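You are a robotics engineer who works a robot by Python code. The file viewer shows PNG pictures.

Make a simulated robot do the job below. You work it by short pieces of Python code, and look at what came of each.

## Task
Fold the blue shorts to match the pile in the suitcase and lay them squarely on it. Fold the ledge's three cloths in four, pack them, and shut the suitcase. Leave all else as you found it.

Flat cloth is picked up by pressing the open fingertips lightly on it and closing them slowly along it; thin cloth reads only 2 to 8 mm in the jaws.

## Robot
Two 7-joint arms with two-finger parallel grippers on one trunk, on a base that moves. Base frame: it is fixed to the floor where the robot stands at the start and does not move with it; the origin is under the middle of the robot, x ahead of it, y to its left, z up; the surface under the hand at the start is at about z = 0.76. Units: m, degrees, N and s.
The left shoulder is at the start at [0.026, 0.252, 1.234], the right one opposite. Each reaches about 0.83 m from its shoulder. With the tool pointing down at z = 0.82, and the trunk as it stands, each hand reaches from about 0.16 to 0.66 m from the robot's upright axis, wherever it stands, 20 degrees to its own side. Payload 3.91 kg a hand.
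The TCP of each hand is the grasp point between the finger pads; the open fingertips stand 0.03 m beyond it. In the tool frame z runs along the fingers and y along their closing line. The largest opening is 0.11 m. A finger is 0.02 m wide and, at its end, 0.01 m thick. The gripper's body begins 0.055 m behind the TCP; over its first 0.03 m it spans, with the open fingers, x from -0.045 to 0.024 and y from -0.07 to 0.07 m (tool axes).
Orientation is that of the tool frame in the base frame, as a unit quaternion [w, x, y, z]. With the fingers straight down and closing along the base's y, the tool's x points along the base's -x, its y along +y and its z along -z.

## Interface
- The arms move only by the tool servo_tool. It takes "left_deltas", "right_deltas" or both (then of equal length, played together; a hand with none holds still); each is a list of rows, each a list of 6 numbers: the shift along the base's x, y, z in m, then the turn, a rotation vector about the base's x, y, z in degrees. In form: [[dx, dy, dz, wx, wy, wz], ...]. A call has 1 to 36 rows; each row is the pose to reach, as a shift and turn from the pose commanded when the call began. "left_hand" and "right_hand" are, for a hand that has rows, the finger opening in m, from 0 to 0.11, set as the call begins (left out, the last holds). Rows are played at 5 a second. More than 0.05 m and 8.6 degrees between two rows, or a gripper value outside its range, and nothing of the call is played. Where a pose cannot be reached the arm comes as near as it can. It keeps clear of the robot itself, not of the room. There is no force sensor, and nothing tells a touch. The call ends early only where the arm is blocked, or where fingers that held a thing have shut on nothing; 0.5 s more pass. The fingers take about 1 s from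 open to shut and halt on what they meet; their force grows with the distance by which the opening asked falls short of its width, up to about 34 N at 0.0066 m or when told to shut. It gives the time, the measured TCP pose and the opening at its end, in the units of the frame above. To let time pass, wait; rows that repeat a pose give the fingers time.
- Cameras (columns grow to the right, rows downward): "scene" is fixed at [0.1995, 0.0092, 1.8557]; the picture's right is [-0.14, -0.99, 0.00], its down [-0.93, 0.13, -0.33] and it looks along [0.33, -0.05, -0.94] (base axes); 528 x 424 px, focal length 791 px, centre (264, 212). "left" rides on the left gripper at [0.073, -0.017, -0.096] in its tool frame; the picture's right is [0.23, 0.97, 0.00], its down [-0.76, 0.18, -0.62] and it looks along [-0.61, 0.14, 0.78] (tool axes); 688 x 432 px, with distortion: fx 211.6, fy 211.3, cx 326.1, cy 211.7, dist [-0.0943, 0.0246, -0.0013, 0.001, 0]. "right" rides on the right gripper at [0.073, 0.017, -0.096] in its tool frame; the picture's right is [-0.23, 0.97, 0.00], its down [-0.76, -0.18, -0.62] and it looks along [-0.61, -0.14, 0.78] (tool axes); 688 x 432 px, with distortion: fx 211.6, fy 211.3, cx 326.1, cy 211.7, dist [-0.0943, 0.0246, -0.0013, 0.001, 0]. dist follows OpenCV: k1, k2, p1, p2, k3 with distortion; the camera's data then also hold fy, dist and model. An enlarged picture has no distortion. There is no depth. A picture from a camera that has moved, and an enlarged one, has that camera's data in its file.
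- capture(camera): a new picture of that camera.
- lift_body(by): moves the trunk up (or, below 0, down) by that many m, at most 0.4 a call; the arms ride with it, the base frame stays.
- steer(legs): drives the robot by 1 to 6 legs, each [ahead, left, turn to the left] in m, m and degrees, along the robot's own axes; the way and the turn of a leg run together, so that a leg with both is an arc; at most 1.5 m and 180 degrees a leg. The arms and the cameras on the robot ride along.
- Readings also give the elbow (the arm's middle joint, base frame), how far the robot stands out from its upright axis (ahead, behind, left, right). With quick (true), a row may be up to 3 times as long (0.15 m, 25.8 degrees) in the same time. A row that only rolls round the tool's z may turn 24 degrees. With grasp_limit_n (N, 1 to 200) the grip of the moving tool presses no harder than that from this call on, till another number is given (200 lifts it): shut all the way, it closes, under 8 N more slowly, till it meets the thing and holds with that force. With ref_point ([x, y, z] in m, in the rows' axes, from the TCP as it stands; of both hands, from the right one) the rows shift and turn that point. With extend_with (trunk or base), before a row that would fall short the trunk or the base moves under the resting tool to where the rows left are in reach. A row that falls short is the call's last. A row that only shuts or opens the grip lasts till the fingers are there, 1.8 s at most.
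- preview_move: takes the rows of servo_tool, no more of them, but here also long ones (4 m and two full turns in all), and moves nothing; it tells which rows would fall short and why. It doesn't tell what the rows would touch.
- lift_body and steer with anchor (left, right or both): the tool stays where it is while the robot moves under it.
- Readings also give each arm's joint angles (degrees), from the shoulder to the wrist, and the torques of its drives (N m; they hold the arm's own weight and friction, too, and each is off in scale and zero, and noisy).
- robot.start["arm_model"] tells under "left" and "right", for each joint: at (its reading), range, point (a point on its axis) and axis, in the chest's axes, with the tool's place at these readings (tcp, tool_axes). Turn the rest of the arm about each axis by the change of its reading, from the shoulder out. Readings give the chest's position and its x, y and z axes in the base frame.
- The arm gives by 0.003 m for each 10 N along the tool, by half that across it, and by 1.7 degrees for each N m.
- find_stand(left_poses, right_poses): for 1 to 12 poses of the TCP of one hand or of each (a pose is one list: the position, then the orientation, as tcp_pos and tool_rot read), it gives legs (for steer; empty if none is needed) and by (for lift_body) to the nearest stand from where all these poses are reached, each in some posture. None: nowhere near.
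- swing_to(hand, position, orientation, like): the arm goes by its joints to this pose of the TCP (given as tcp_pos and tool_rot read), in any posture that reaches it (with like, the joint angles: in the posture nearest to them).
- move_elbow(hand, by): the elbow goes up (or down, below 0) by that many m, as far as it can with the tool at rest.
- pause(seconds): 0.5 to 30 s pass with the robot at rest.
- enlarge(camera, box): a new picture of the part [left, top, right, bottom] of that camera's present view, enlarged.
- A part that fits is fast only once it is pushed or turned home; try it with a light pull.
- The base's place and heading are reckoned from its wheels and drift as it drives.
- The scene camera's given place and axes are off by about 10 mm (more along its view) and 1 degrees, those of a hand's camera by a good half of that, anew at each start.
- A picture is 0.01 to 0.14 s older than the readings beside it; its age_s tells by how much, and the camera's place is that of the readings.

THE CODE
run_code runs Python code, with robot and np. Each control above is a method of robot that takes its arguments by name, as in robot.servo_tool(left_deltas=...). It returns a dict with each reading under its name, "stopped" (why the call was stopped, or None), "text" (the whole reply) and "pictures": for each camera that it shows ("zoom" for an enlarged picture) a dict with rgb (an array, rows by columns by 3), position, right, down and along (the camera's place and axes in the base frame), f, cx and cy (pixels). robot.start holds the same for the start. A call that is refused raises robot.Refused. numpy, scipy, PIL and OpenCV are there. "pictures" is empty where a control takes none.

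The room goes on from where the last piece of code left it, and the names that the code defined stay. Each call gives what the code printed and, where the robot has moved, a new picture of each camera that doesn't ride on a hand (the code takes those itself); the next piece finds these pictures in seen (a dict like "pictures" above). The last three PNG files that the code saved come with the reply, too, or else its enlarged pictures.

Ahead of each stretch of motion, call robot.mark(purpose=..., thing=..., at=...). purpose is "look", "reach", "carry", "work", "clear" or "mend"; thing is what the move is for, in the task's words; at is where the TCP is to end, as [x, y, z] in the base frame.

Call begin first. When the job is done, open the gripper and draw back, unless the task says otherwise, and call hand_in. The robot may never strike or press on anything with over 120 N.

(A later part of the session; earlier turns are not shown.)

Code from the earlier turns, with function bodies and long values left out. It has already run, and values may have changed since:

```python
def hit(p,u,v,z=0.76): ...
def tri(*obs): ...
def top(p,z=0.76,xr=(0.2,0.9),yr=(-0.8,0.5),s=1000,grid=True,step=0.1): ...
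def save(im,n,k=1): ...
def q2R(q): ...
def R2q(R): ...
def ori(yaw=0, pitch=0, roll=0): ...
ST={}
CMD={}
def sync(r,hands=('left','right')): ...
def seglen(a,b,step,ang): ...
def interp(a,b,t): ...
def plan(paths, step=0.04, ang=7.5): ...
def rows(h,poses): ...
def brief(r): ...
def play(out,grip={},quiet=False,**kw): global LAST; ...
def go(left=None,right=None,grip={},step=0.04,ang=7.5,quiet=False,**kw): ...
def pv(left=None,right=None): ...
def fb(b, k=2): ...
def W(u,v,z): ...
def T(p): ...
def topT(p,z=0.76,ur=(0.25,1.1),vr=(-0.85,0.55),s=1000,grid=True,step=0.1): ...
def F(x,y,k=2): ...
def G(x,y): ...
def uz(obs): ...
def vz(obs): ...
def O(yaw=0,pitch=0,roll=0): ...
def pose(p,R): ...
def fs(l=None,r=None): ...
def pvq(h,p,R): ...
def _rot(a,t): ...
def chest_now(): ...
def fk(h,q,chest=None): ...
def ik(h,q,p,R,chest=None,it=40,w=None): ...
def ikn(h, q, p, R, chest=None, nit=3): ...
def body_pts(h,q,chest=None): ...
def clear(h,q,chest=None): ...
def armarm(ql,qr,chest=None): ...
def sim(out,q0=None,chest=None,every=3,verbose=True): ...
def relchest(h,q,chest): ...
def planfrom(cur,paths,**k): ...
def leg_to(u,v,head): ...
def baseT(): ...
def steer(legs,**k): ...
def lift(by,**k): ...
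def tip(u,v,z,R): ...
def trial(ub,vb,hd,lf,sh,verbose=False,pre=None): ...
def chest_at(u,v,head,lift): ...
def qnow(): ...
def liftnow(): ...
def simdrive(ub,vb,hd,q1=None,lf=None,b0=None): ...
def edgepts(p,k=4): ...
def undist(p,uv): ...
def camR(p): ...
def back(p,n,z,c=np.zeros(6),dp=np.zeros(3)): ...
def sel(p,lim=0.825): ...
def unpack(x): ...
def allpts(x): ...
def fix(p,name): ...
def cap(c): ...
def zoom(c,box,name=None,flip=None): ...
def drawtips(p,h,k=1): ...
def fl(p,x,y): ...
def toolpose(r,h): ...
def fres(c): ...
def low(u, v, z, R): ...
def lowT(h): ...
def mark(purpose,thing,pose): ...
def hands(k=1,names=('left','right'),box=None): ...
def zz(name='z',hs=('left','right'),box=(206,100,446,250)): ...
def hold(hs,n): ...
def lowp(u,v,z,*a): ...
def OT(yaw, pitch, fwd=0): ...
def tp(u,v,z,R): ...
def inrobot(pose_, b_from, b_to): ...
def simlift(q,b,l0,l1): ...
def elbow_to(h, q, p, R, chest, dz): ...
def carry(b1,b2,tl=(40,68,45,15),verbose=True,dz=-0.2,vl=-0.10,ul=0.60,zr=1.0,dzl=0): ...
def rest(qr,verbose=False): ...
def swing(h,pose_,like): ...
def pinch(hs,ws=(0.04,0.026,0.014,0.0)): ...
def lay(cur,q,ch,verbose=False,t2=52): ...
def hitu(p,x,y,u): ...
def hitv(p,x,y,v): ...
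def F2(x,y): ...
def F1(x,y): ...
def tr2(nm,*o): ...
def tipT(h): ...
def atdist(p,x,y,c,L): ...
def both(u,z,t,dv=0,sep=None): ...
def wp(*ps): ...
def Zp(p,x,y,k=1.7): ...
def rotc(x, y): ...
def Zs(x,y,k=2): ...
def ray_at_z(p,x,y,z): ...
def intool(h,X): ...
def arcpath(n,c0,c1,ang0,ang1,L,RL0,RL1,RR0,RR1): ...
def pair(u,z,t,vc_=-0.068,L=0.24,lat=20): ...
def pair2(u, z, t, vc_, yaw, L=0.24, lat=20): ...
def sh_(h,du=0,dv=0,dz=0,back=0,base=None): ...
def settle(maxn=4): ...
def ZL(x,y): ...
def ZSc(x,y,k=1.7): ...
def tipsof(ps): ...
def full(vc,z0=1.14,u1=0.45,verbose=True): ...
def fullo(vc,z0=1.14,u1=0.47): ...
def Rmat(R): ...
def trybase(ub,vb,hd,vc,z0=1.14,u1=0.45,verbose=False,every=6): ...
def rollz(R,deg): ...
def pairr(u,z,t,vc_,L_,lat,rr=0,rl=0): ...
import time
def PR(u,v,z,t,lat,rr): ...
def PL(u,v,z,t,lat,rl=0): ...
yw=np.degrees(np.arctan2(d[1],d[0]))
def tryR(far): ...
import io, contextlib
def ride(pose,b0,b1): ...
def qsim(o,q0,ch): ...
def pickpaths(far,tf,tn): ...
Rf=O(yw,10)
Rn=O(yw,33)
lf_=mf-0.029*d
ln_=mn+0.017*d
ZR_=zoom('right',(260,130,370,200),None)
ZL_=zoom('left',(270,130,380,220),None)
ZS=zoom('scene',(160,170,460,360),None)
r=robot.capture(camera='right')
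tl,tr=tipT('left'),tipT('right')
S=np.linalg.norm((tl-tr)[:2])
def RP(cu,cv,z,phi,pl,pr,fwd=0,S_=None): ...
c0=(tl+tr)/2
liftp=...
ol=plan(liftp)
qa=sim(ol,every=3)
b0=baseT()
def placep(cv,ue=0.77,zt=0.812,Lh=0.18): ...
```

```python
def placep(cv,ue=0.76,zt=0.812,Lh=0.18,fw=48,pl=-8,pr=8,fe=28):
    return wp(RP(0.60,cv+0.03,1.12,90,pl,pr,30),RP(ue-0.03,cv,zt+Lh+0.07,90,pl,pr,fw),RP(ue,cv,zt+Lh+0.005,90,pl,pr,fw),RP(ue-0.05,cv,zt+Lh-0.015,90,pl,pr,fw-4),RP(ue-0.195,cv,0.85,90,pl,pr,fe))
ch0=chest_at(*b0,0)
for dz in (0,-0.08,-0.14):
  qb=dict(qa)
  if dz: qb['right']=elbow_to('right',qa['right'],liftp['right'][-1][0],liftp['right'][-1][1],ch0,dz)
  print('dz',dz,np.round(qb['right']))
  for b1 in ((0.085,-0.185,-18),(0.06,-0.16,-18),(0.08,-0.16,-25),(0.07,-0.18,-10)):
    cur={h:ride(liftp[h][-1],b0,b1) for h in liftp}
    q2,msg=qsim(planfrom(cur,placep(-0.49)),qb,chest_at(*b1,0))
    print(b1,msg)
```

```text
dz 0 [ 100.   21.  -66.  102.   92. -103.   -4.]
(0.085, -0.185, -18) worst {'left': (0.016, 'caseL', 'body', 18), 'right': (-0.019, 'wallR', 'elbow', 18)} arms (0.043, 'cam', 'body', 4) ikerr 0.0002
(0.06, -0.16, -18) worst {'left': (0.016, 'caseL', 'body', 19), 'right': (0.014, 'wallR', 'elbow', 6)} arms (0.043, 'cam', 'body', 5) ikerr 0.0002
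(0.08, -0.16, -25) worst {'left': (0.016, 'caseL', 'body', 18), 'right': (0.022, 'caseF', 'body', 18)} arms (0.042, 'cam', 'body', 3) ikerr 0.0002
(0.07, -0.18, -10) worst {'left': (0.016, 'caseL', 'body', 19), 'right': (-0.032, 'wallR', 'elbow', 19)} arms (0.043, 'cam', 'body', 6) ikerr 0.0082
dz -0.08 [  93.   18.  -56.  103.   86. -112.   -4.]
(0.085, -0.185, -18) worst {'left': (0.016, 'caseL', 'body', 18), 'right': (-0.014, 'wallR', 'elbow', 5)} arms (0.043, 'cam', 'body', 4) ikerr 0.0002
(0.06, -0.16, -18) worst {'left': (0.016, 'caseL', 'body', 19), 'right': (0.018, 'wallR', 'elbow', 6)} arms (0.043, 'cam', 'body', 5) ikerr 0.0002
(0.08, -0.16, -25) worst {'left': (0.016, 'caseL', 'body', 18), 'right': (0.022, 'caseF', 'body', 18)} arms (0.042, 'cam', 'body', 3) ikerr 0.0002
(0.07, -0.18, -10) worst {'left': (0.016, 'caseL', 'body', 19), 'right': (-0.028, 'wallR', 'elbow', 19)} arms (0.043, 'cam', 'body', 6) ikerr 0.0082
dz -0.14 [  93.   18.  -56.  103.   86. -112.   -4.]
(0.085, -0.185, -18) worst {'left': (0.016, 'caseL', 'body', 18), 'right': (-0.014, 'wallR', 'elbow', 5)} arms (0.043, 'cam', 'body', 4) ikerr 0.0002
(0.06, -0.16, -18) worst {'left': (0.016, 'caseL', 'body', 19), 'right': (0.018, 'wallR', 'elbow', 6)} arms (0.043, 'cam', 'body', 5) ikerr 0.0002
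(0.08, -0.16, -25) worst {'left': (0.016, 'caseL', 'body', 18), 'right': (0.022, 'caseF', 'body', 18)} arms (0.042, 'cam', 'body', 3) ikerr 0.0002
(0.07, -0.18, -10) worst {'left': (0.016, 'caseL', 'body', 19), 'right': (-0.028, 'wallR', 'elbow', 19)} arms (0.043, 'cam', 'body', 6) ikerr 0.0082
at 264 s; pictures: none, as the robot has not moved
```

```python
for b1 in ((0.07,-0.155,-25),(0.07,-0.165,-28)):
    cur={h:ride(liftp[h][-1],b0,b1) for h in liftp}
    print(b1,[np.round(T(np.array(cur[h][0])),3) for h in cur])
    q2=sim(planfrom(cur,placep(-0.50,pl=-4,pr=10,fe=22)),q0=qa,chest=chest_at(*b1,0),every=2)
    simdrive(*b1,q1=qa)
```

```text
(0.07, -0.155, -25) [array([ 0.516, -0.239,  1.159]), array([ 0.437, -0.375,  1.16 ])]
 0 | l tcp[ 0.53 -0.27  1.16] el[0.54 0.06 1.24] j[103  30 -69 102  92 -99 162] e=0.000 (0.091, 'ledge', 'elbow') | r tcp[ 0.46 -0.4   1.16] el[ 0.23 -0.63  1.22] j[ 100   24  -66  100   88 -101  -15] e=0.000 (0.052, 'wallR', 'elbow') 0.05
 2 | l tcp[ 0.55 -0.32  1.15] el[ 0.53 -0.    1.21] j[  97   18  -64   95   71 -106  169] e=0.000 (0.084, 'ledge', 'elbow') | r tcp[ 0.51 -0.46  1.15] el[ 0.21 -0.64  1.22] j[ 98  27 -65  93  81 -94 -38] e=0.000 (0.039, 'wallR', 'elbow') 0.04
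 4 | l tcp[ 0.57 -0.37  1.15] el[ 0.5  -0.07  1.18] j[  92    5  -58   85   46 -113  169] e=0.000 (0.099, 'ledge', 'body') | r tcp[ 0.56 -0.52  1.15] el[ 0.21 -0.65  1.21] j[ 97  29 -64  83  78 -84 -61] e=0.000 (0.033, 'wallR', 'elbow') 0.037
 6 | l tcp[ 0.62 -0.4   1.13] el[ 0.48 -0.11  1.16] j[  89   -2  -57   74   27 -107  165] e=0.000 (0.086, 'ledge', 'body') | r tcp[ 0.62 -0.56  1.13] el[ 0.22 -0.64  1.2 ] j[ 94  26 -63  70  75 -72 -78] e=0.000 (0.045, 'wallR', 'elbow') 0.037
 8 | l tcp[ 0.68 -0.42  1.1 ] el[ 0.47 -0.12  1.15] j[ 87  -4 -59  62  16 -93 161] e=0.000 (0.06, 'ledge', 'body') | r tcp[ 0.68 -0.57  1.1 ] el[ 0.24 -0.6   1.18] j[ 92  19 -62  54  74 -58 -90] e=0.000 (0.06, 'wallR', 'cam') 0.037
10 | l tcp[ 0.72 -0.42  1.05] el[ 0.46 -0.13  1.14] j[ 85  -7 -59  48  10 -79 160] e=0.000 (0.059, 'ledge', 'body') | r tcp[ 0.72 -0.58  1.05] el[ 0.28 -0.55  1.18] j[  91    6  -58   28   79  -48 -110] e=0.000 (0.053, 'wallR', 'cam') 0.037
12 | l tcp[ 0.71 -0.42  1.01] el[ 0.45 -0.13  1.12] j[ 81  -7 -58  47   8 -77 161] e=0.000 (0.064, 'ledge', 'body') | r tcp[ 0.71 -0.58  1.01] el[ 0.28 -0.54  1.16] j[  88    7  -59   28   79  -46 -111] e=0.000 (0.053, 'wallR', 'cam') 0.037
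14 | l tcp[ 0.66 -0.42  0.97] el[ 0.44 -0.12  1.09] j[ 74  -7 -54  56   6 -85 161] e=0.000 (0.08, 'ledge', 'body') | r tcp[ 0.66 -0.58  0.97] el[ 0.23 -0.6   1.13] j[ 83  18 -64  50  74 -51 -95] e=0.000 (0.053, 'wallR', 'cam') 0.037
16 | l tcp[ 0.61 -0.42  0.93] el[ 0.41 -0.12  1.05] j[ 66  -9 -51  61   6 -89 161] e=0.000 (0.06, 'caseL', 'body') | r tcp[ 0.61 -0.58  0.93] el[ 0.2  -0.62  1.11] j[ 78  24 -67  60  72 -57 -89] e=0.000 (0.053, 'wallR', 'cam') 0.037
18 | l tcp[ 0.55 -0.42  0.88] el[ 0.38 -0.12  1.02] j[ 59 -12 -48  62   6 -91 161] e=0.000 (0.035, 'caseF', 'body') | r tcp[ 0.55 -0.58  0.88] el[ 0.18 -0.63  1.09] j[ 75  29 -70  66  72 -61 -85] e=0.000 (0.028, 'caseR', 'cam') 0.037
worst {'left': (0.035, 'caseF', 'body', 18), 'right': (0.028, 'caseR', 'cam', 18)} arms (0.03, 'cam', 'body', 11) ikerr 0.01
drive {'left': (0.087, 'ledge', 'elbow', 1.0), 'right': (0.063, 'wallR', 'elbow', 1.0)} {'left': array([ 0.5202, -0.2388,  1.1582]), 'right': array([ 0.4407, -0.3748,  1.1584])}
(0.07, -0.165, -28) [array([ 0.511, -0.273,  1.159]), array([ 0.425, -0.404,  1.16 ])]
 0 | l tcp[ 0.52 -0.29  1.16] el[0.55 0.03 1.24] j[ 102   31  -69  103   93 -100  161] e=0.000 (0.081, 'ledge', 'elbow') | r tcp[ 0.45 -0.42  1.16] el[ 0.21 -0.64  1.22] j[ 100   23  -66  100   89 -101  -14] e=0.000 (0.039, 'wallR', 'elbow') 0.05
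 2 | l tcp[ 0.54 -0.33  1.15] el[0.54 0.   1.24] j[104  25 -72  99  81 -99 170] e=0.000 (0.087, 'ledge', 'elbow') | r tcp[ 0.49 -0.47  1.15] el[ 0.2  -0.65  1.22] j[ 99  24 -66  93  82 -95 -34] e=0.000 (0.034, 'wallR', 'elbow') 0.041
 4 | l tcp[ 0.56 -0.36  1.15] el[ 0.53 -0.06  1.19] j[  93   14  -59   93   57 -112  172] e=0.000 (0.078, 'ledge', 'elbow') | r tcp[ 0.54 -0.51  1.15] el[ 0.2  -0.65  1.21] j[ 98  25 -66  85  78 -87 -53] e=0.000 (0.032, 'wallR', 'elbow') 0.036
 6 | l tcp[ 0.59 -0.39  1.15] el[ 0.5  -0.11  1.17] j[  90    5  -57   84   37 -114  171] e=0.006 (0.097, 'ledge', 'elbow') | r tcp[ 0.59 -0.55  1.15] el[ 0.21 -0.64  1.21] j[ 97  23 -64  73  77 -78 -75] e=0.000 (0.038, 'wallR', 'elbow') 0.035
 8 | l tcp[ 0.65 -0.41  1.11] el[ 0.5  -0.11  1.15] j[  86    4  -58   76   23 -104  164] e=0.000 (0.07, 'ledge', 'body') | r tcp[ 0.65 -0.56  1.11] el[ 0.23 -0.62  1.19] j[ 94  17 -64  59  74 -65 -85] e=0.000 (0.065, 'wallR', 'elbow') 0.037
10 | l tcp[ 0.71 -0.42  1.08] el[ 0.49 -0.12  1.14] j[ 84   1 -59  63  12 -89 161] e=0.000 (0.06, 'ledge', 'body') | r tcp[ 0.71 -0.58  1.08] el[ 0.26 -0.56  1.19] j[  93    6  -60   34   77  -50 -104] e=0.000 (0.053, 'wallR', 'cam') 0.037
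12 | l tcp[ 0.74 -0.42  1.02] el[ 0.47 -0.13  1.12] j[ 81  -1 -57  52   7 -78 160] e=0.000 (0.051, 'ledge', 'fore') | r tcp[ 0.74 -0.58  1.02] el[ 0.29 -0.52  1.18] j[  91   -3  -58   16   82  -42 -118] e=0.019 (0.06, 'wallR', 'cam') 0.026
14 | l tcp[ 0.69 -0.42  1.  ] el[ 0.46 -0.12  1.09] j[ 74  -1 -54  62   5 -86 161] e=0.000 (0.067, 'ledge', 'body') | r tcp[ 0.69 -0.58  1.  ] el[ 0.29 -0.51  1.18] j[  92   -4  -57    9   84  -48 -124] e=0.013 (0.047, 'wallR', 'cam') 0.046
16 | l tcp[ 0.64 -0.42  0.95] el[ 0.44 -0.12  1.05] j[ 67  -3 -50  67   5 -91 161] e=0.000 (0.074, 'caseL', 'body') | r tcp[ 0.64 -0.58  0.95] el[ 0.28 -0.52  1.17] j[  90   -3  -57    9   81  -56 -122] e=0.033 (0.039, 'wallR', 'cam') 0.058
18 | l tcp[ 0.58 -0.42  0.9 ] el[ 0.41 -0.12  1.02] j[ 59  -6 -46  69   4 -93 160] e=0.000 (0.047, 'caseL', 'body') | r tcp[ 0.58 -0.58  0.9 ] el[ 0.28 -0.52  1.15] j[  86   -2  -57    8   76  -63 -120] e=0.048 (0.03, 'caseR', 'cam') 0.062
19 | l tcp[ 0.55 -0.42  0.88] el[ 0.39 -0.12  1.  ] j[ 55  -8 -45  70   4 -94 160] e=0.000 (0.035, 'caseF', 'body') | r tcp[ 0.55 -0.58  0.88] el[ 0.27 -0.52  1.14] j[  84   -2  -49    8   67  -66 -120] e=0.053 (0.006, 'caseR', 'cam') 0.064
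worst {'left': (0.035, 'caseF', 'body', 19), 'right': (0.006, 'caseR', 'cam', 19)} arms (0.026, 'cam', 'body', 12) ikerr 0.0532
drive {'left': (0.077, 'ledge', 'elbow', 1.0), 'right': (0.045, 'wallR', 'elbow', 1.0)} {'left': array([ 0.5152, -0.2722,  1.1582]), 'right': array([ 0.4287, -0.4039,  1.1584])}
at 264 s; pictures: none, as the robot has not moved
```

```python
mark('work','red cloth, second fold',liftp['right'][1])
r=play(plan({h:liftp[h][:1] for h in liftp},step=0.012),quiet=True)
print(ST['left_grip_width'],ST['right_grip_width'])
P=hands(1.3)
```

```text
0.0019 0.0031
at 266 s; pictures: scene, hands.png
```

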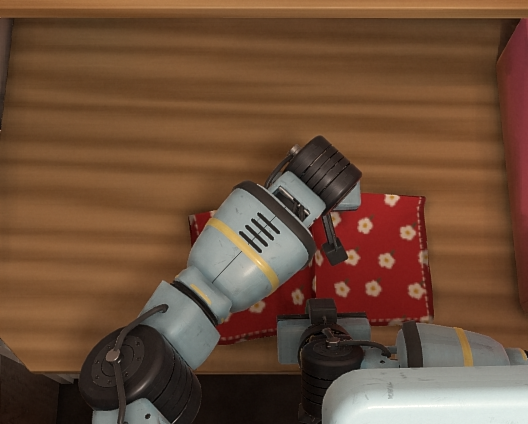

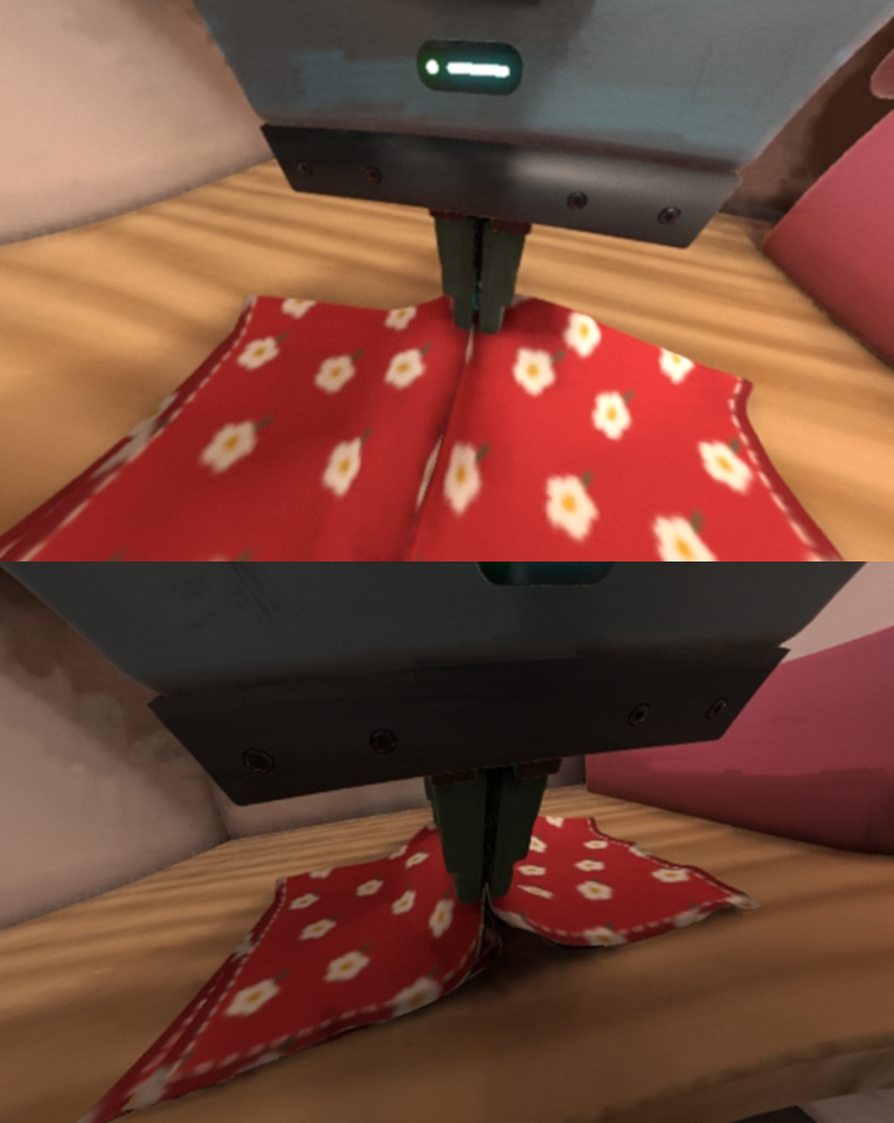

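```python
rest={h:liftp[h][1:] for h in liftp}
mark('carry','red cloth',liftp['right'][-1])
r=play(plan(rest,step=0.03),quiet=True)
print(ST['left_grip_width'],ST['right_grip_width'],ST['stopped'])
P=hands(1.3)
ZS=zoom('scene',(250,150,528,400),None); save(ZS['rgb'],'zs',2)
```

```text
0.0019 0.0028 None
at 271 s; pictures: scene, hands.png, zs.png
```

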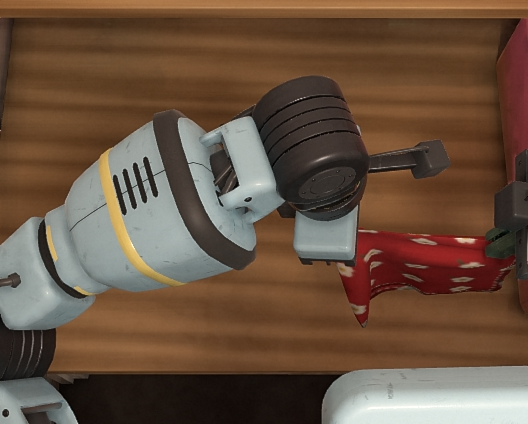

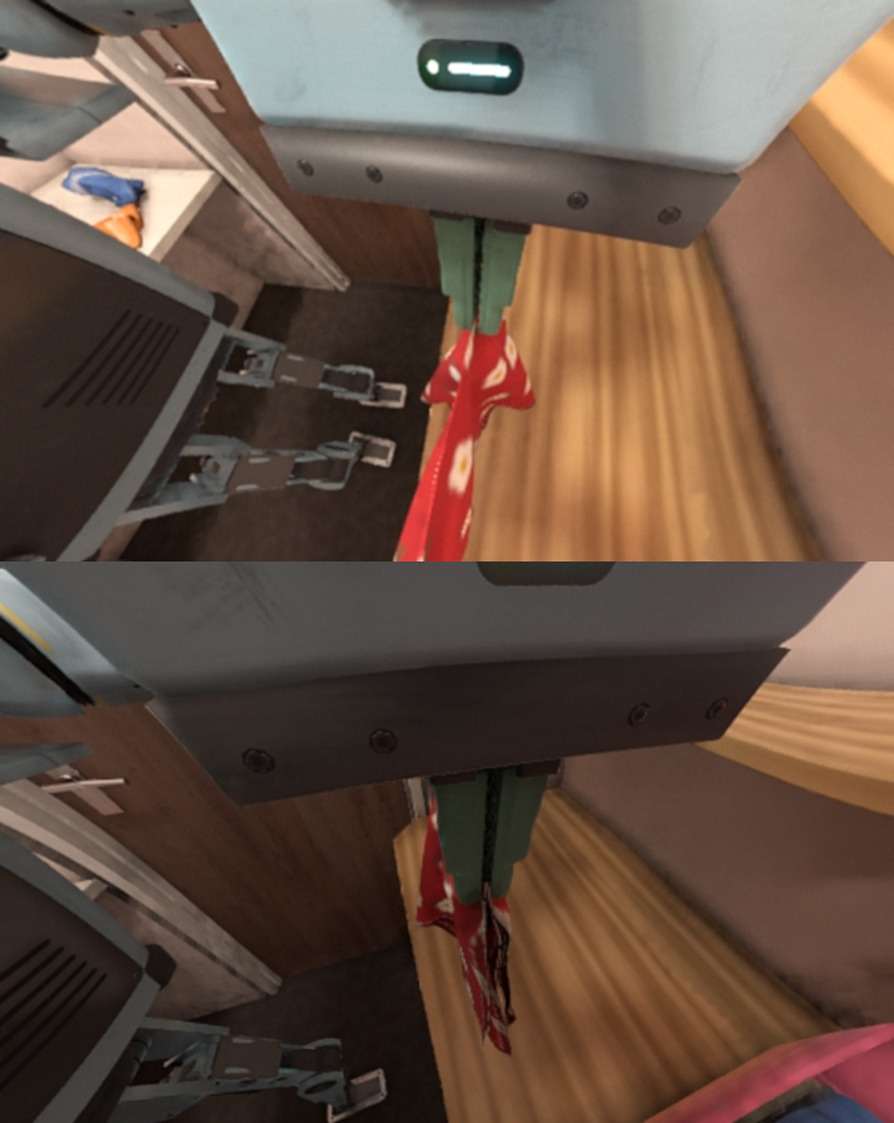

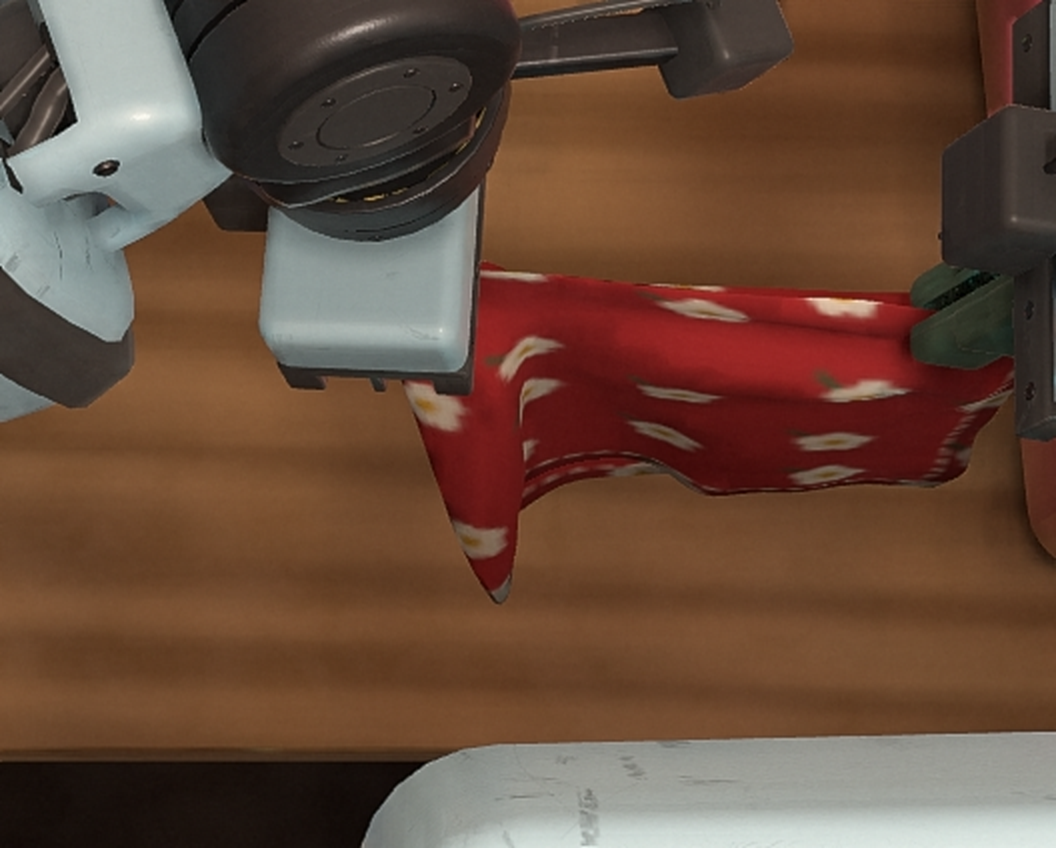

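```python
qa=qnow(); b0=baseT()
def placep2(cv,ue=0.76,zt=0.812,Lh=0.18,fw=48,pl=10,pr=18,fe=24,ph=88):
    return wp(RP(0.58,-0.40,1.115,70,pl-8,pr-4,30),RP(ue-0.06,cv+0.03,zt+Lh+0.07,ph-4,pl,pr,fw),RP(ue,cv+0.02,zt+Lh+0.005,ph,pl,pr,fw),RP(ue-0.05,cv,zt+Lh-0.015,ph,pl,pr,fw-4),RP(ue-0.195,cv,0.85,ph,pl,pr,fe))
for b1 in ((0.07,-0.155,-25),(0.085,-0.16,-24),(0.09,-0.15,-28)):
    cur={h:ride(CMD[h],b0,b1) for h in ('left','right')}
    print(b1)
    q2=sim(planfrom(cur,placep2(-0.48)),q0=qa,chest=chest_at(*b1,0),every=3)
```

```text
(0.07, -0.155, -25)
 0 | l tcp[ 0.53 -0.25  1.16] el[0.54 0.07 1.24] j[ 104   31  -71  102   93 -100  159] e=0.000 (0.094, 'ledge', 'elbow') | r tcp[ 0.45 -0.39  1.16] el[ 0.22 -0.63  1.23] j[101  25 -68 103  90 -98 -10] e=0.000 (0.049, 'wallR', 'elbow') 0.051
 3 | l tcp[ 0.57 -0.3   1.15] el[0.53 0.01 1.26] j[ 108   21  -79   96   75 -102  164] e=0.000 (0.093, 'ledge', 'body') | r tcp[ 0.5  -0.44  1.15] el[ 0.2  -0.66  1.21] j[ 96  31 -66 102  79 -85 -26] e=0.000 (0.025, 'wallR', 'elbow') 0.035
 6 | l tcp[ 0.61 -0.34  1.13] el[ 0.52 -0.05  1.25] j[ 106   11  -85   84   56 -103  167] e=0.000 (0.069, 'ledge', 'body') | r tcp[ 0.57 -0.49  1.12] el[ 0.19 -0.66  1.18] j[ 91  32 -65  92  73 -68 -47] e=0.000 (0.023, 'wallR', 'elbow') 0.027
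 9 | l tcp[ 0.69 -0.38  1.08] el[ 0.48 -0.11  1.19] j[ 96  -2 -81  59  29 -98 168] e=0.000 (0.046, 'ledge', 'body') | r tcp[ 0.67 -0.53  1.08] el[ 0.23 -0.62  1.15] j[ 87  22 -62  63  79 -50 -86] e=0.000 (0.066, 'wallR', 'elbow') 0.022
12 | l tcp[ 0.74 -0.39  1.02] el[ 0.44 -0.16  1.17] j[ 91 -13 -75  28  19 -78 163] e=0.000 (0.051, 'ledge', 'body') | r tcp[ 0.74 -0.54  1.02] el[ 0.3  -0.51  1.17] j[  90    0  -57   16   92  -47 -124] e=0.011 (0.084, 'wallR', 'cam') 0.014
15 | l tcp[ 0.66 -0.41  0.97] el[ 0.43 -0.16  1.13] j[ 83 -13 -68  40  16 -90 165] e=0.000 (0.088, 'ledge', 'body') | r tcp[ 0.66 -0.56  0.97] el[ 0.24 -0.59  1.13] j[  82   18  -64   48   85  -51 -103] e=0.000 (0.058, 'wallR', 'cam') 0.021
18 | l tcp[ 0.58 -0.41  0.9 ] el[ 0.41 -0.15  1.07] j[ 71 -14 -60  49  12 -96 165] e=0.000 (0.052, 'caseL', 'body') | r tcp[ 0.58 -0.56  0.9 ] el[ 0.19 -0.63  1.1 ] j[ 76  28 -69  63  82 -56 -92] e=0.000 (0.034, 'caseR', 'cam') 0.021
19 | l tcp[ 0.56 -0.41  0.88] el[ 0.39 -0.15  1.06] j[ 67 -15 -58  50  11 -97 165] e=0.000 (0.032, 'caseF', 'body') | r tcp[ 0.55 -0.56  0.88] el[ 0.17 -0.64  1.09] j[ 74  30 -70  66  82 -57 -90] e=0.000 (0.019, 'caseR', 'cam') 0.02
worst {'left': (0.032, 'caseF', 'body', 19), 'right': (0.016, 'wallR', 'elbow', 5)} arms (0.014, 'cam', 'body', 12) ikerr 0.0107
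(0.085, -0.16, -24)
 0 | l tcp[ 0.54 -0.25  1.16] el[0.55 0.07 1.24] j[ 104   31  -71  103   93 -100  159] e=0.000 (0.086, 'ledge', 'elbow') | r tcp[ 0.47 -0.39  1.16] el[ 0.25 -0.64  1.23] j[101  25 -68 104  90 -98  -9] e=0.000 (0.045, 'wallR', 'elbow') 0.051
 3 | l tcp[ 0.57 -0.3   1.15] el[0.54 0.01 1.26] j[ 108   20  -79   97   76 -102  165] e=0.000 (0.09, 'ledge', 'body') | r tcp[ 0.51 -0.44  1.15] el[ 0.21 -0.67  1.21] j[ 96  33 -66 105  79 -85 -24] e=0.000 (0.016, 'wallR', 'elbow') 0.035
 6 | l tcp[ 0.61 -0.34  1.13] el[ 0.53 -0.05  1.25] j[ 106   10  -85   86   57 -104  169] e=0.000 (0.069, 'ledge', 'body') | r tcp[ 0.57 -0.49  1.12] el[ 0.2  -0.67  1.18] j[ 90  36 -65  97  72 -68 -44] e=0.000 (0.008, 'wallR', 'elbow') 0.027
 9 | l tcp[ 0.69 -0.38  1.08] el[ 0.5  -0.11  1.18] j[  94   -2  -78   62   25 -101  167] e=0.000 (0.046, 'ledge', 'body') | r tcp[ 0.67 -0.53  1.08] el[ 0.23 -0.64  1.15] j[ 86  26 -63  70  77 -49 -81] e=0.000 (0.045, 'wallR', 'elbow') 0.022
12 | l tcp[ 0.74 -0.39  1.02] el[ 0.46 -0.15  1.16] j[ 88 -11 -71  36  14 -84 164] e=0.000 (0.051, 'ledge', 'body') | r tcp[ 0.74 -0.54  1.02] el[ 0.3  -0.55  1.15] j[  87    8  -60   32   88  -46 -113] e=0.000 (0.078, 'wallR', 'cam') 0.021
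15 | l tcp[ 0.66 -0.41  0.97] el[ 0.44 -0.15  1.12] j[ 80 -13 -64  45  10 -93 165] e=0.000 (0.088, 'ledge', 'body') | r tcp[ 0.66 -0.56  0.97] el[ 0.23 -0.62  1.12] j[ 80  24 -65  57  83 -51 -97] e=0.000 (0.058, 'wallR', 'cam') 0.021
18 | l tcp[ 0.58 -0.41  0.9 ] el[ 0.41 -0.15  1.06] j[ 68 -15 -57  53   7 -99 164] e=0.000 (0.052, 'caseL', 'body') | r tcp[ 0.58 -0.56  0.9 ] el[ 0.19 -0.65  1.1 ] j[ 74  32 -69  70  81 -55 -88] e=0.000 (0.032, 'wallR', 'elbow') 0.02
19 | l tcp[ 0.56 -0.41  0.88] el[ 0.4  -0.15  1.04] j[ 64 -16 -56  53   6 -99 164] e=0.000 (0.032, 'caseF', 'body') | r tcp[ 0.55 -0.56  0.88] el[ 0.17 -0.65  1.09] j[ 72  34 -70  73  81 -56 -86] e=0.000 (0.019, 'caseR', 'cam') 0.02
worst {'left': (0.032, 'caseF', 'body', 19), 'right': (0.002, 'wallR', 'elbow', 5)} arms (0.02, 'cam', 'body', 18) ikerr 0.0002
(0.09, -0.15, -28)
 0 | l tcp[ 0.54 -0.27  1.16] el[0.57 0.05 1.24] j[ 104   31  -71  103   93 -100  159] e=0.000 (0.07, 'ledge', 'elbow') | r tcp[ 0.46 -0.4   1.16] el[ 0.22 -0.63  1.23] j[101  25 -68 103  90 -98 -10] e=0.000 (0.047, 'wallR', 'elbow') 0.05
 3 | l tcp[ 0.57 -0.31  1.15] el[0.56 0.   1.26] j[ 108   23  -79   99   77 -103  167] e=0.000 (0.088, 'ledge', 'elbow') | r tcp[ 0.51 -0.45  1.15] el[ 0.19 -0.65  1.21] j[ 96  30 -66 102  79 -85 -27] e=0.000 (0.028, 'wallR', 'elbow') 0.035
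 6 | l tcp[ 0.61 -0.34  1.13] el[ 0.55 -0.06  1.23] j[ 102   13  -80   89   52 -110  169] e=0.000 (0.069, 'ledge', 'body') | r tcp[ 0.57 -0.49  1.12] el[ 0.19 -0.65  1.18] j[ 90  31 -65  93  73 -68 -48] e=0.000 (0.026, 'wallR', 'elbow') 0.027
 9 | l tcp[ 0.69 -0.38  1.08] el[ 0.52 -0.11  1.17] j[  92    2  -76   67   24 -105  168] e=0.000 (0.046, 'ledge', 'body') | r tcp[ 0.67 -0.53  1.08] el[ 0.23 -0.61  1.15] j[ 86  21 -63  64  80 -50 -87] e=0.000 (0.069, 'wallR', 'elbow') 0.022
12 | l tcp[ 0.74 -0.39  1.02] el[ 0.49 -0.14  1.14] j[ 85  -5 -67  45  11 -89 164] e=0.000 (0.051, 'ledge', 'body') | r tcp[ 0.74 -0.54  1.02] el[ 0.31 -0.5   1.18] j[  92   -4  -55   11   93  -48 -129] e=0.005 (0.08, 'wallR', 'cam') 0.018
15 | l tcp[ 0.66 -0.41  0.97] el[ 0.46 -0.15  1.1 ] j[ 76  -9 -58  51   4 -97 164] e=0.000 (0.088, 'ledge', 'body') | r tcp[ 0.66 -0.56  0.97] el[ 0.3  -0.51  1.18] j[  91   -3  -54    4   93  -58 -133] e=0.030 (0.045, 'wallR', 'cam') 0.04
18 | l tcp[ 0.58 -0.41  0.9 ] el[ 0.42 -0.15  1.04] j[  64  -13  -51   57    1 -102  163] e=0.000 (0.052, 'caseL', 'body') | r tcp[ 0.58 -0.56  0.9 ] el[ 0.29 -0.52  1.16] j[  86   -1  -19    3   52  -68 -131] e=0.055 (0.008, 'caseR', 'cam') 0.049
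19 | l tcp[ 0.56 -0.41  0.88] el[ 0.4  -0.15  1.03] j[  61  -14  -50   57    1 -102  163] e=0.000 (0.032, 'caseF', 'body') | r tcp[ 0.55 -0.56  0.88] el[ 0.29 -0.53  1.14] j[  83   -1  -16    3   46  -70 -130] e=0.061 (-0.016, 'caseR', 'cam') 0.051
worst {'left': (0.032, 'caseF', 'body', 19), 'right': (-0.016, 'caseR', 'cam', 19)} arms (0.018, 'cam', 'body', 12) ikerr 0.0612
at 271 s; pictures: none, as the robot has not moved
```

```python
def placep3(cv,ue=0.735,zt=0.812,Lh=0.175,fw=42,pl=8,pr=21,fe=14,ph=86):
    return wp(RP(0.595,-0.36,1.11,66,pl-8,pr-2,28),RP(ue-0.05,cv+0.04,zt+Lh+0.07,ph-6,pl,pr,fw),RP(ue,cv+0.02,zt+Lh+0.012,ph,pl,pr,fw),RP(ue-0.05,cv,zt+Lh-0.012,ph,pl,pr,fw-4),RP(ue-0.195,cv,0.852,ph,pl,pr,fe))
for b1 in ((0.06,-0.145,-25),(0.065,-0.135,-27)):
    cur={h:ride(CMD[h],b0,b1) for h in ('left','right')}
    print(b1)
    q2=sim(planfrom(cur,placep3(-0.475)),q0=qa,chest=chest_at(*b1,0),every=2)
```

```text
(0.06, -0.145, -25)
 0 | l tcp[ 0.53 -0.24  1.15] el[0.53 0.08 1.24] j[ 104   31  -71  102   92 -100  157] e=0.000 (0.102, 'ledge', 'body') | r tcp[ 0.45 -0.38  1.15] el[ 0.22 -0.62  1.23] j[100  25 -67 102  89 -96 -10] e=0.000 (0.06, 'wallR', 'elbow') 0.052
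 2 | l tcp[ 0.57 -0.27  1.15] el[0.52 0.05 1.26] j[ 107   26  -77   96   79 -100  157] e=0.000 (0.085, 'ledge', 'body') | r tcp[ 0.5  -0.41  1.14] el[ 0.2  -0.63  1.2 ] j[ 96  28 -66 100  80 -85 -22] e=0.000 (0.048, 'wallR', 'elbow') 0.046
 4 | l tcp[ 0.61 -0.29  1.14] el[0.52 0.01 1.26] j[109  20 -84  90  66 -99 157] e=0.000 (0.066, 'ledge', 'body') | r tcp[ 0.55 -0.44  1.13] el[ 0.19 -0.64  1.18] j[ 91  30 -64  95  75 -71 -34] e=0.000 (0.042, 'wallR', 'elbow') 0.042
 6 | l tcp[ 0.64 -0.33  1.11] el[ 0.51 -0.03  1.24] j[105  12 -87  78  55 -97 162] e=0.000 (0.033, 'ledge', 'body') | r tcp[ 0.6  -0.48  1.1 ] el[ 0.2  -0.63  1.16] j[ 88  27 -64  81  76 -62 -56] e=0.000 (0.052, 'wallR', 'elbow') 0.036
 8 | l tcp[ 0.68 -0.37  1.08] el[ 0.48 -0.09  1.21] j[100   1 -87  60  42 -94 165] e=0.000 (0.031, 'ledge', 'body') | r tcp[ 0.65 -0.52  1.08] el[ 0.22 -0.6   1.15] j[ 87  21 -61  61  83 -55 -84] e=0.000 (0.078, 'wallR', 'elbow') 0.031
10 | l tcp[ 0.71 -0.38  1.04] el[ 0.46 -0.12  1.19] j[ 96  -5 -84  44  36 -86 163] e=0.000 (0.036, 'ledge', 'body') | r tcp[ 0.69 -0.53  1.04] el[ 0.26 -0.55  1.16] j[  89    9  -59   34   89  -54 -106] e=0.000 (0.087, 'wallR', 'cam') 0.03
12 | l tcp[ 0.7  -0.4   1.01] el[ 0.44 -0.15  1.18] j[ 93 -11 -82  34  34 -82 163] e=0.000 (0.054, 'ledge', 'body') | r tcp[ 0.69 -0.55  1.01] el[ 0.27 -0.53  1.17] j[  90    5  -58   21   92  -56 -118] e=0.000 (0.069, 'wallR', 'cam') 0.03
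14 | l tcp[ 0.64 -0.41  0.97] el[ 0.43 -0.14  1.15] j[ 88 -11 -77  41  33 -88 165] e=0.000 (0.082, 'ledge', 'body') | r tcp[ 0.64 -0.56  0.97] el[ 0.23 -0.58  1.13] j[  83   17  -62   44   88  -59 -103] e=0.000 (0.059, 'wallR', 'cam') 0.03
16 | l tcp[ 0.59 -0.41  0.93] el[ 0.42 -0.14  1.12] j[ 81 -11 -71  46  32 -93 165] e=0.000 (0.067, 'caseL', 'body') | r tcp[ 0.58 -0.56  0.93] el[ 0.2  -0.61  1.11] j[ 79  23 -66  54  87 -64 -95] e=0.000 (0.054, 'caseR', 'cam') 0.03
18 | l tcp[ 0.54 -0.41  0.88] el[ 0.41 -0.14  1.08] j[ 73 -12 -65  47  32 -95 164] e=0.000 (0.036, 'caseF', 'body') | r tcp[ 0.53 -0.56  0.88] el[ 0.17 -0.62  1.1 ] j[ 76  28 -69  60  86 -68 -90] e=0.000 (0.023, 'caseR', 'cam') 0.03
worst {'left': (0.026, 'ledge', 'body', 7), 'right': (0.023, 'caseR', 'cam', 18)} arms (0.025, 'cam', 'body', 11) ikerr 0.0106
(0.065, -0.135, -27)
 0 | l tcp[ 0.53 -0.25  1.15] el[0.54 0.07 1.24] j[ 104   31  -71  102   92 -100  157] e=0.000 (0.092, 'ledge', 'elbow') | r tcp[ 0.45 -0.38  1.15] el[ 0.21 -0.61  1.23] j[100  24 -67 102  89 -96 -10] e=0.000 (0.066, 'wallR', 'elbow') 0.052
 2 | l tcp[ 0.57 -0.27  1.15] el[0.54 0.05 1.26] j[ 107   27  -77   97   79 -100  158] e=0.000 (0.084, 'ledge', 'body') | r tcp[ 0.5  -0.41  1.14] el[ 0.19 -0.62  1.2 ] j[ 96  27 -66  99  80 -85 -23] e=0.000 (0.056, 'wallR', 'elbow') 0.045
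 4 | l tcp[ 0.61 -0.29  1.14] el[0.53 0.01 1.26] j[ 108   21  -84   91   66 -100  159] e=0.000 (0.066, 'ledge', 'body') | r tcp[ 0.55 -0.44  1.13] el[ 0.18 -0.63  1.18] j[ 91  28 -64  93  76 -71 -37] e=0.000 (0.053, 'wallR', 'elbow') 0.042
 6 | l tcp[ 0.64 -0.33  1.11] el[ 0.52 -0.03  1.24] j[105  13 -86  79  54 -99 163] e=0.000 (0.033, 'ledge', 'body') | r tcp[ 0.6  -0.48  1.1 ] el[ 0.19 -0.62  1.16] j[ 89  25 -64  79  77 -62 -59] e=0.000 (0.065, 'wallR', 'elbow') 0.036
 8 | l tcp[ 0.68 -0.37  1.08] el[ 0.49 -0.09  1.21] j[ 99   2 -86  61  40 -96 165] e=0.000 (0.031, 'ledge', 'body') | r tcp[ 0.65 -0.52  1.08] el[ 0.22 -0.59  1.16] j[ 87  19 -61  58  84 -55 -87] e=0.000 (0.093, 'wallR', 'elbow') 0.031
10 | l tcp[ 0.71 -0.38  1.04] el[ 0.47 -0.12  1.19] j[ 95  -3 -82  46  34 -88 164] e=0.000 (0.036, 'ledge', 'body') | r tcp[ 0.69 -0.53  1.04] el[ 0.27 -0.52  1.17] j[  91    5  -58   26   90  -55 -112] e=0.000 (0.087, 'wallR', 'cam') 0.03
12 | l tcp[ 0.7  -0.4   1.01] el[ 0.45 -0.14  1.17] j[ 92  -9 -79  37  31 -85 163] e=0.000 (0.054, 'ledge', 'body') | r tcp[ 0.69 -0.55  1.01] el[ 0.28 -0.5   1.19] j[  93    0  -57   11   95  -57 -125] e=0.004 (0.071, 'wallR', 'cam') 0.028
14 | l tcp[ 0.64 -0.41  0.97] el[ 0.44 -0.14  1.14] j[ 86 -10 -73  42  29 -90 165] e=0.000 (0.082, 'ledge', 'body') | r tcp[ 0.64 -0.56  0.97] el[ 0.28 -0.49  1.18] j[  92   -1  -58    4   95  -64 -128] e=0.015 (0.053, 'wallR', 'cam') 0.04
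16 | l tcp[ 0.59 -0.41  0.93] el[ 0.43 -0.14  1.11] j[ 79 -10 -66  47  28 -95 165] e=0.000 (0.067, 'caseL', 'body') | r tcp[ 0.58 -0.56  0.93] el[ 0.28 -0.5   1.17] j[  89    0  -60    3   92  -71 -125] e=0.029 (0.043, 'caseR', 'cam') 0.047
18 | l tcp[ 0.54 -0.41  0.88] el[ 0.41 -0.14  1.07] j[ 71 -12 -61  48  27 -97 164] e=0.000 (0.036, 'caseF', 'body') | r tcp[ 0.53 -0.56  0.88] el[ 0.27 -0.5   1.15] j[  85    1  -46    3   73  -76 -123] e=0.039 (0.001, 'caseR', 'cam') 0.049
worst {'left': (0.026, 'ledge', 'body', 7), 'right': (0.001, 'caseR', 'cam', 18)} arms (0.022, 'cam', 'body', 11) ikerr 0.0386
at 271 s; pictures: none, as the robot has not moved
```

```python
for b1 in ((0.07,-0.145,-22),(0.075,-0.135,-23),(0.08,-0.14,-25),(0.065,-0.14,-20)):
    cur={h:ride(CMD[h],b0,b1) for h in ('left','right')}
    f=io.StringIO()
    with contextlib.redirect_stdout(f): q2=sim(planfrom(cur,placep3(-0.475,fw=46)),q0=qa,chest=chest_at(*b1,0),every=1)
    ls=f.getvalue().splitlines()
    import re
    J=[[np.array(x.split(),float) for x in re.findall(r'j\[([^\]]*)\]',l)] for l in ls[:-1]]
    J=np.array(J)
    el=[float(re.findall(r"\(([-0-9.]+), '",l)[1]) for l in ls[:-1] if "'wallR', 'elbow'" in l]
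    print(b1,'j4min',J[:,:,3].min(0),'j7L',J[:,0,6].max(),'j6L',J[:,0,5].min(),'elbowR',min(el),ls[-1])
```

```text
(0.07, -0.145, -22) j4min [30. 39.] j7L 166.0 j6L -100.0 elbowR 0.028 worst {'left': (0.028, 'ledge', 'body', 7), 'right': (0.023, 'caseR', 'cam', 18)} arms (0.03, 'cam', 'body', 11) ikerr 0.0002
(0.075, -0.135, -23) j4min [30. 36.] j7L 167.0 j6L -100.0 elbowR 0.035 worst {'left': (0.028, 'ledge', 'body', 7), 'right': (0.023, 'caseR', 'cam', 18)} arms (0.03, 'cam', 'body', 11) ikerr 0.0002
(0.08, -0.14, -25) j4min [42. 34.] j7L 167.0 j6L -101.0 elbowR 0.035 worst {'left': (0.027, 'ledge', 'body', 7), 'right': (0.023, 'caseR', 'cam', 18)} arms (0.03, 'cam', 'body', 10) ikerr 0.0002
(0.065, -0.14, -20) j4min [23. 41.] j7L 165.0 j6L -100.0 elbowR 0.028 worst {'left': (0.027, 'ledge', 'body', 7), 'right': (0.023, 'caseR', 'cam', 18)} arms (0.03, 'cam', 'body', 15) ikerr 0.0078
at 271 s; pictures: none, as the robot has not moved
```

```python
b1=(0.08,-0.138,-24.5)
simdrive(*b1)
pp=placep3(-0.475,fw=46)
mark('carry','red cloth',pp['right'][-1])
r=steer([leg_to(*b1)])
o=plan({h:pp[h][:2] for h in pp},step=0.03); q2=sim(o,every=3)
P=hands(1.3)
```

```text
drive {'left': (0.083, 'ledge', 'elbow', 1.0), 'right': (0.079, 'wallR', 'elbow', 1.0)} {'left': array([ 0.529 , -0.2175,  1.1572]), 'right': array([ 0.4513, -0.352 ,  1.1591])}
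t=273.2 stop=None base=[0.0591, -0.1487, -32.5] trunk=[-0.487, 0.027] chest=[0.0662, -0.1532, 1.2387]
  left: tcp=[0.4925, -0.2911, 1.1582] q=[-0.095, -0.434, 0.895, -0.046] w=0.0019 elbow=[0.553, 0.0272, 1.2347] j=[101.7, 33.8, -68.2, 103.8, 98.6, -99.5, 156.1] tq=[13.27, 1.06, 6.08, 0.22, -0.09, -0.03, -0.11]
  right: tcp=[0.3957, -0.414, 1.1604] q=[0.081, -0.436, 0.896, 0.039] w=0.0028 elbow=[0.161, -0.6319, 1.234] j=[101.8, 22.1, -67.9, 102.4, 93.7, -101.0, -4.0] tq=[13.42, -1.82, 5.65, -0.35, -0.33, -0.25, 0.09]
baseT [  0.079   -0.1392 -24.6   ]
 0 | l tcp[ 0.54 -0.24  1.15] el[0.54 0.09 1.24] j[ 103   31  -71  102   92 -100  157] e=0.000 (0.087, 'ledge', 'elbow') | r tcp[ 0.47 -0.37  1.15] el[ 0.24 -0.62  1.23] j[100  25 -67 103  89 -96 -10] e=0.000 (0.066, 'wallR', 'elbow') 0.052
 3 | l tcp[ 0.59 -0.28  1.14] el[0.54 0.03 1.26] j[ 108   22  -81   95   73 -100  159] e=0.000 (0.073, 'ledge', 'body') | r tcp[ 0.53 -0.42  1.14] el[ 0.2  -0.64  1.19] j[ 93  31 -65 101  77 -78 -27] e=0.000 (0.041, 'wallR', 'elbow') 0.043
 6 | l tcp[ 0.64 -0.32  1.11] el[ 0.53 -0.02  1.24] j[ 104   12  -85   84   54 -100  164] e=0.000 (0.039, 'ledge', 'body') | r tcp[ 0.59 -0.47  1.11] el[ 0.19 -0.64  1.16] j[ 87  32 -63  90  74 -62 -50] e=0.000 (0.041, 'wallR', 'elbow') 0.037
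 9 | l tcp[ 0.68 -0.37  1.08] el[ 0.5  -0.09  1.19] j[ 96   0 -82  64  32 -99 166] e=0.000 (0.033, 'ledge', 'body') | r tcp[ 0.65 -0.52  1.08] el[ 0.21 -0.62  1.14] j[ 84  27 -61  71  81 -50 -81] e=0.000 (0.062, 'wallR', 'elbow') 0.032
worst {'left': (0.028, 'ledge', 'body', 8), 'right': (0.036, 'wallR', 'elbow', 4)} arms (0.032, 'cam', 'body', 9) ikerr 0.0001
at 274 s; pictures: scene, hands.png
```

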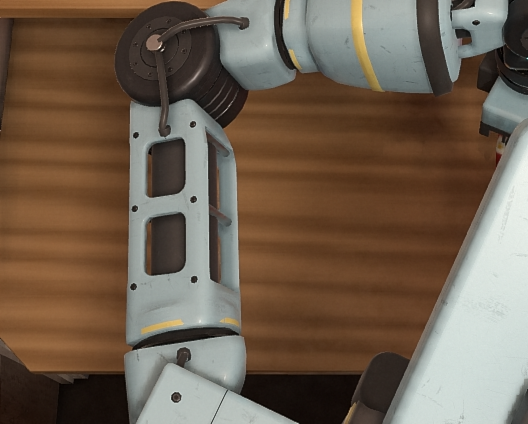

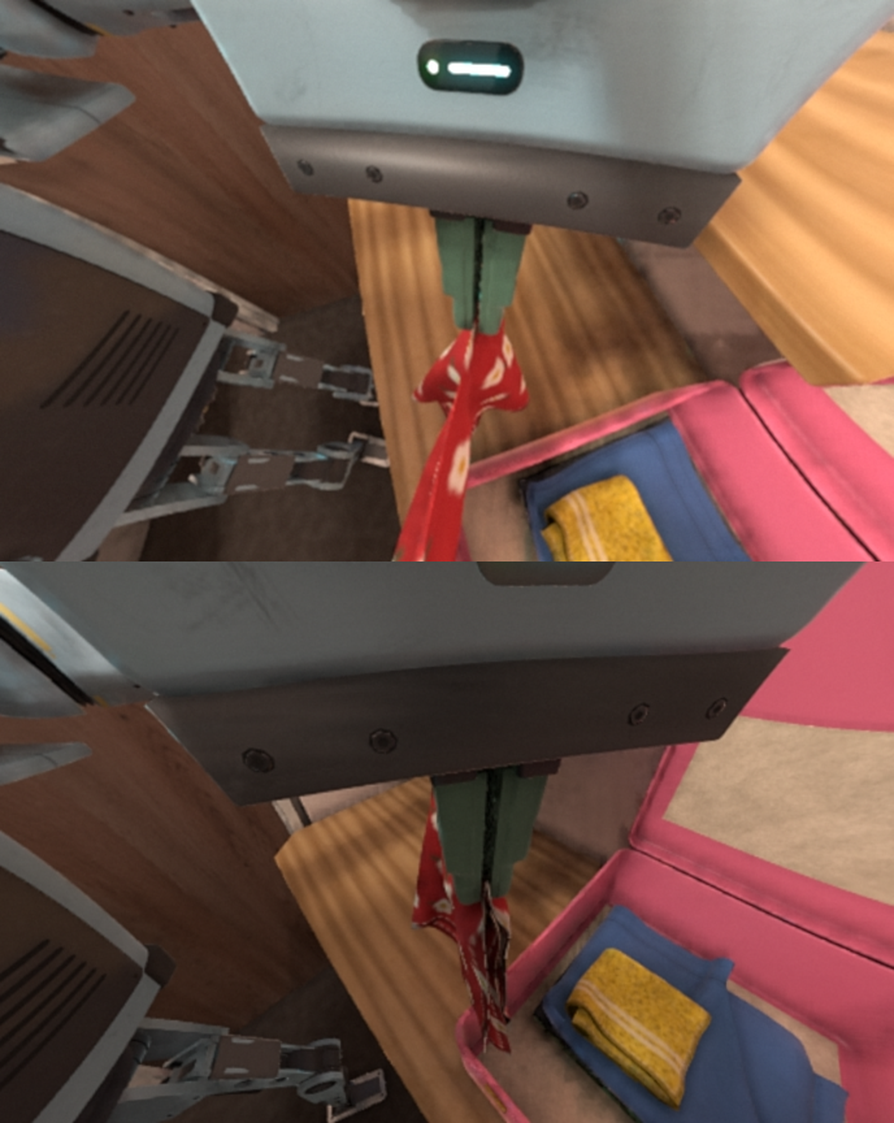

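```python
for px,z in (((610,948),0.835),((712,1020),0.835),((678,1105),0.83),((570,1003),0.835),((613,905),0.812),((625,850),0.907),((458,1035),0.907)):
    print('R',px,np.round(T(hit(P['right'],*F(px[0],px[1]-561.6,1.3),z)),3))
for px,z in (((625,476),0.835),((547,510),0.835),((672,420),0.812),((725,382),0.907),((470,472),0.907),((812,383),1.125)):
    print('L',px,np.round(T(hit(P['left'],*F(px[0],px[1],1.3),z)),3))
ue=0.735; zt=0.812; Lh=0.178
pp=wp(RP(0.595,-0.38,1.125,68,0,19,28),RP(0.68,-0.46,1.10,80,8,21,44),RP(ue,-0.465,1.03,86,8,21,46))
o=plan(pp,step=0.03); q2=sim(o,every=2)
```

```text
R (610, 948) [ 0.674 -0.405  0.835]
R (712, 1020) [ 0.671 -0.55   0.835]
R (678, 1105) [ 0.556 -0.548  0.83 ]
R (570, 1003) [ 0.562 -0.405  0.835]
R (613, 905) [ 0.774 -0.368  0.812]
R (625, 850) [ 0.814 -0.341  0.907]
R (458, 1035) [ 0.422 -0.343  0.907]
L (625, 476) [ 0.668 -0.401  0.835]
L (547, 510) [ 0.553 -0.403  0.835]
L (672, 420) [ 0.782 -0.368  0.812]
L (725, 382) [ 0.818 -0.335  0.907]
L (470, 472) [ 0.478 -0.322  0.907]
L (812, 383) [ 0.674 -0.315  1.125]
 0 | l tcp[ 0.54 -0.24  1.16] el[0.54 0.08 1.24] j[ 104   30  -71  101   92 -100  157] e=0.000 (0.089, 'ledge', 'elbow') | r tcp[ 0.47 -0.38  1.16] el[ 0.23 -0.62  1.23] j[100  25 -67 102  89 -97 -11] e=0.000 (0.065, 'wallR', 'elbow') 0.052
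 2 | l tcp[ 0.58 -0.28  1.15] el[0.54 0.04 1.26] j[ 107   23  -77   95   80 -101  159] e=0.000 (0.087, 'ledge', 'body') | r tcp[ 0.51 -0.42  1.15] el[ 0.21 -0.64  1.21] j[ 96  30 -65 101  82 -86 -24] e=0.000 (0.045, 'wallR', 'elbow') 0.045
 4 | l tcp[ 0.61 -0.31  1.15] el[ 0.53 -0.01  1.27] j[ 109   15  -83   87   67 -101  161] e=0.000 (0.08, 'ledge', 'body') | r tcp[ 0.55 -0.46  1.15] el[ 0.19 -0.65  1.19] j[ 91  34 -62  96  78 -73 -39] e=0.000 (0.033, 'wallR', 'elbow') 0.042
 6 | l tcp[ 0.63 -0.34  1.14] el[ 0.52 -0.05  1.26] j[ 107    8  -85   78   57 -101  163] e=0.000 (0.067, 'ledge', 'body') | r tcp[ 0.59 -0.49  1.14] el[ 0.19 -0.64  1.18] j[ 89  33 -61  87  79 -66 -55] e=0.000 (0.038, 'wallR', 'elbow') 0.037
 8 | l tcp[ 0.66 -0.38  1.13] el[ 0.5  -0.09  1.24] j[105   0 -85  64  46 -99 164] e=0.000 (0.067, 'ledge', 'body') | r tcp[ 0.63 -0.53  1.12] el[ 0.21 -0.63  1.17] j[ 88  30 -59  75  82 -60 -73] e=0.000 (0.048, 'wallR', 'elbow') 0.033
10 | l tcp[ 0.68 -0.39  1.1 ] el[ 0.48 -0.12  1.22] j[101  -6 -84  52  37 -95 164] e=0.000 (0.062, 'ledge', 'body') | r tcp[ 0.66 -0.54  1.1 ] el[ 0.23 -0.61  1.16] j[ 87  24 -58  62  85 -56 -89] e=0.000 (0.07, 'wallR', 'elbow') 0.031
12 | l tcp[ 0.71 -0.4   1.07] el[ 0.47 -0.13  1.2 ] j[ 96  -9 -81  43  31 -89 164] e=0.000 (0.051, 'ledge', 'body') | r tcp[ 0.69 -0.55  1.07] el[ 0.26 -0.58  1.16] j[  88   17  -57   46   87  -54 -103] e=0.000 (0.071, 'wallR', 'cam') 0.031
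13 | l tcp[ 0.72 -0.4   1.05] el[ 0.46 -0.14  1.19] j[ 94 -11 -79  37  28 -85 164] e=0.000 (0.051, 'ledge', 'body') | r tcp[ 0.71 -0.55  1.05] el[ 0.28 -0.55  1.16] j[  89   11  -56   34   90  -54 -113] e=0.000 (0.069, 'wallR', 'cam') 0.031
worst {'left': (0.051, 'ledge', 'body', 12), 'right': (0.033, 'wallR', 'elbow', 4)} arms (0.031, 'cam', 'body', 9) ikerr 0.0001
at 274 s; pictures: none, as the robot has not moved
```

```python
r=play(o,quiet=True)
print(ST['stopped'],tipT('left'),tipT('right'),qnow())
time.sleep(1)
P=hands(1.3)
```

```text
None [ 0.7399 -0.3922  1.0306] [ 0.7301 -0.5382  1.0297] {'left': array([100.5, -10.3, -96.4,  38. ,  45.2, -81.4, 169. ]), 'right': array([  88.8,   10.5,  -54.7,   33.4,   88.2,  -54.4, -112.8])}
at 280 s; pictures: scene, hands.png
```

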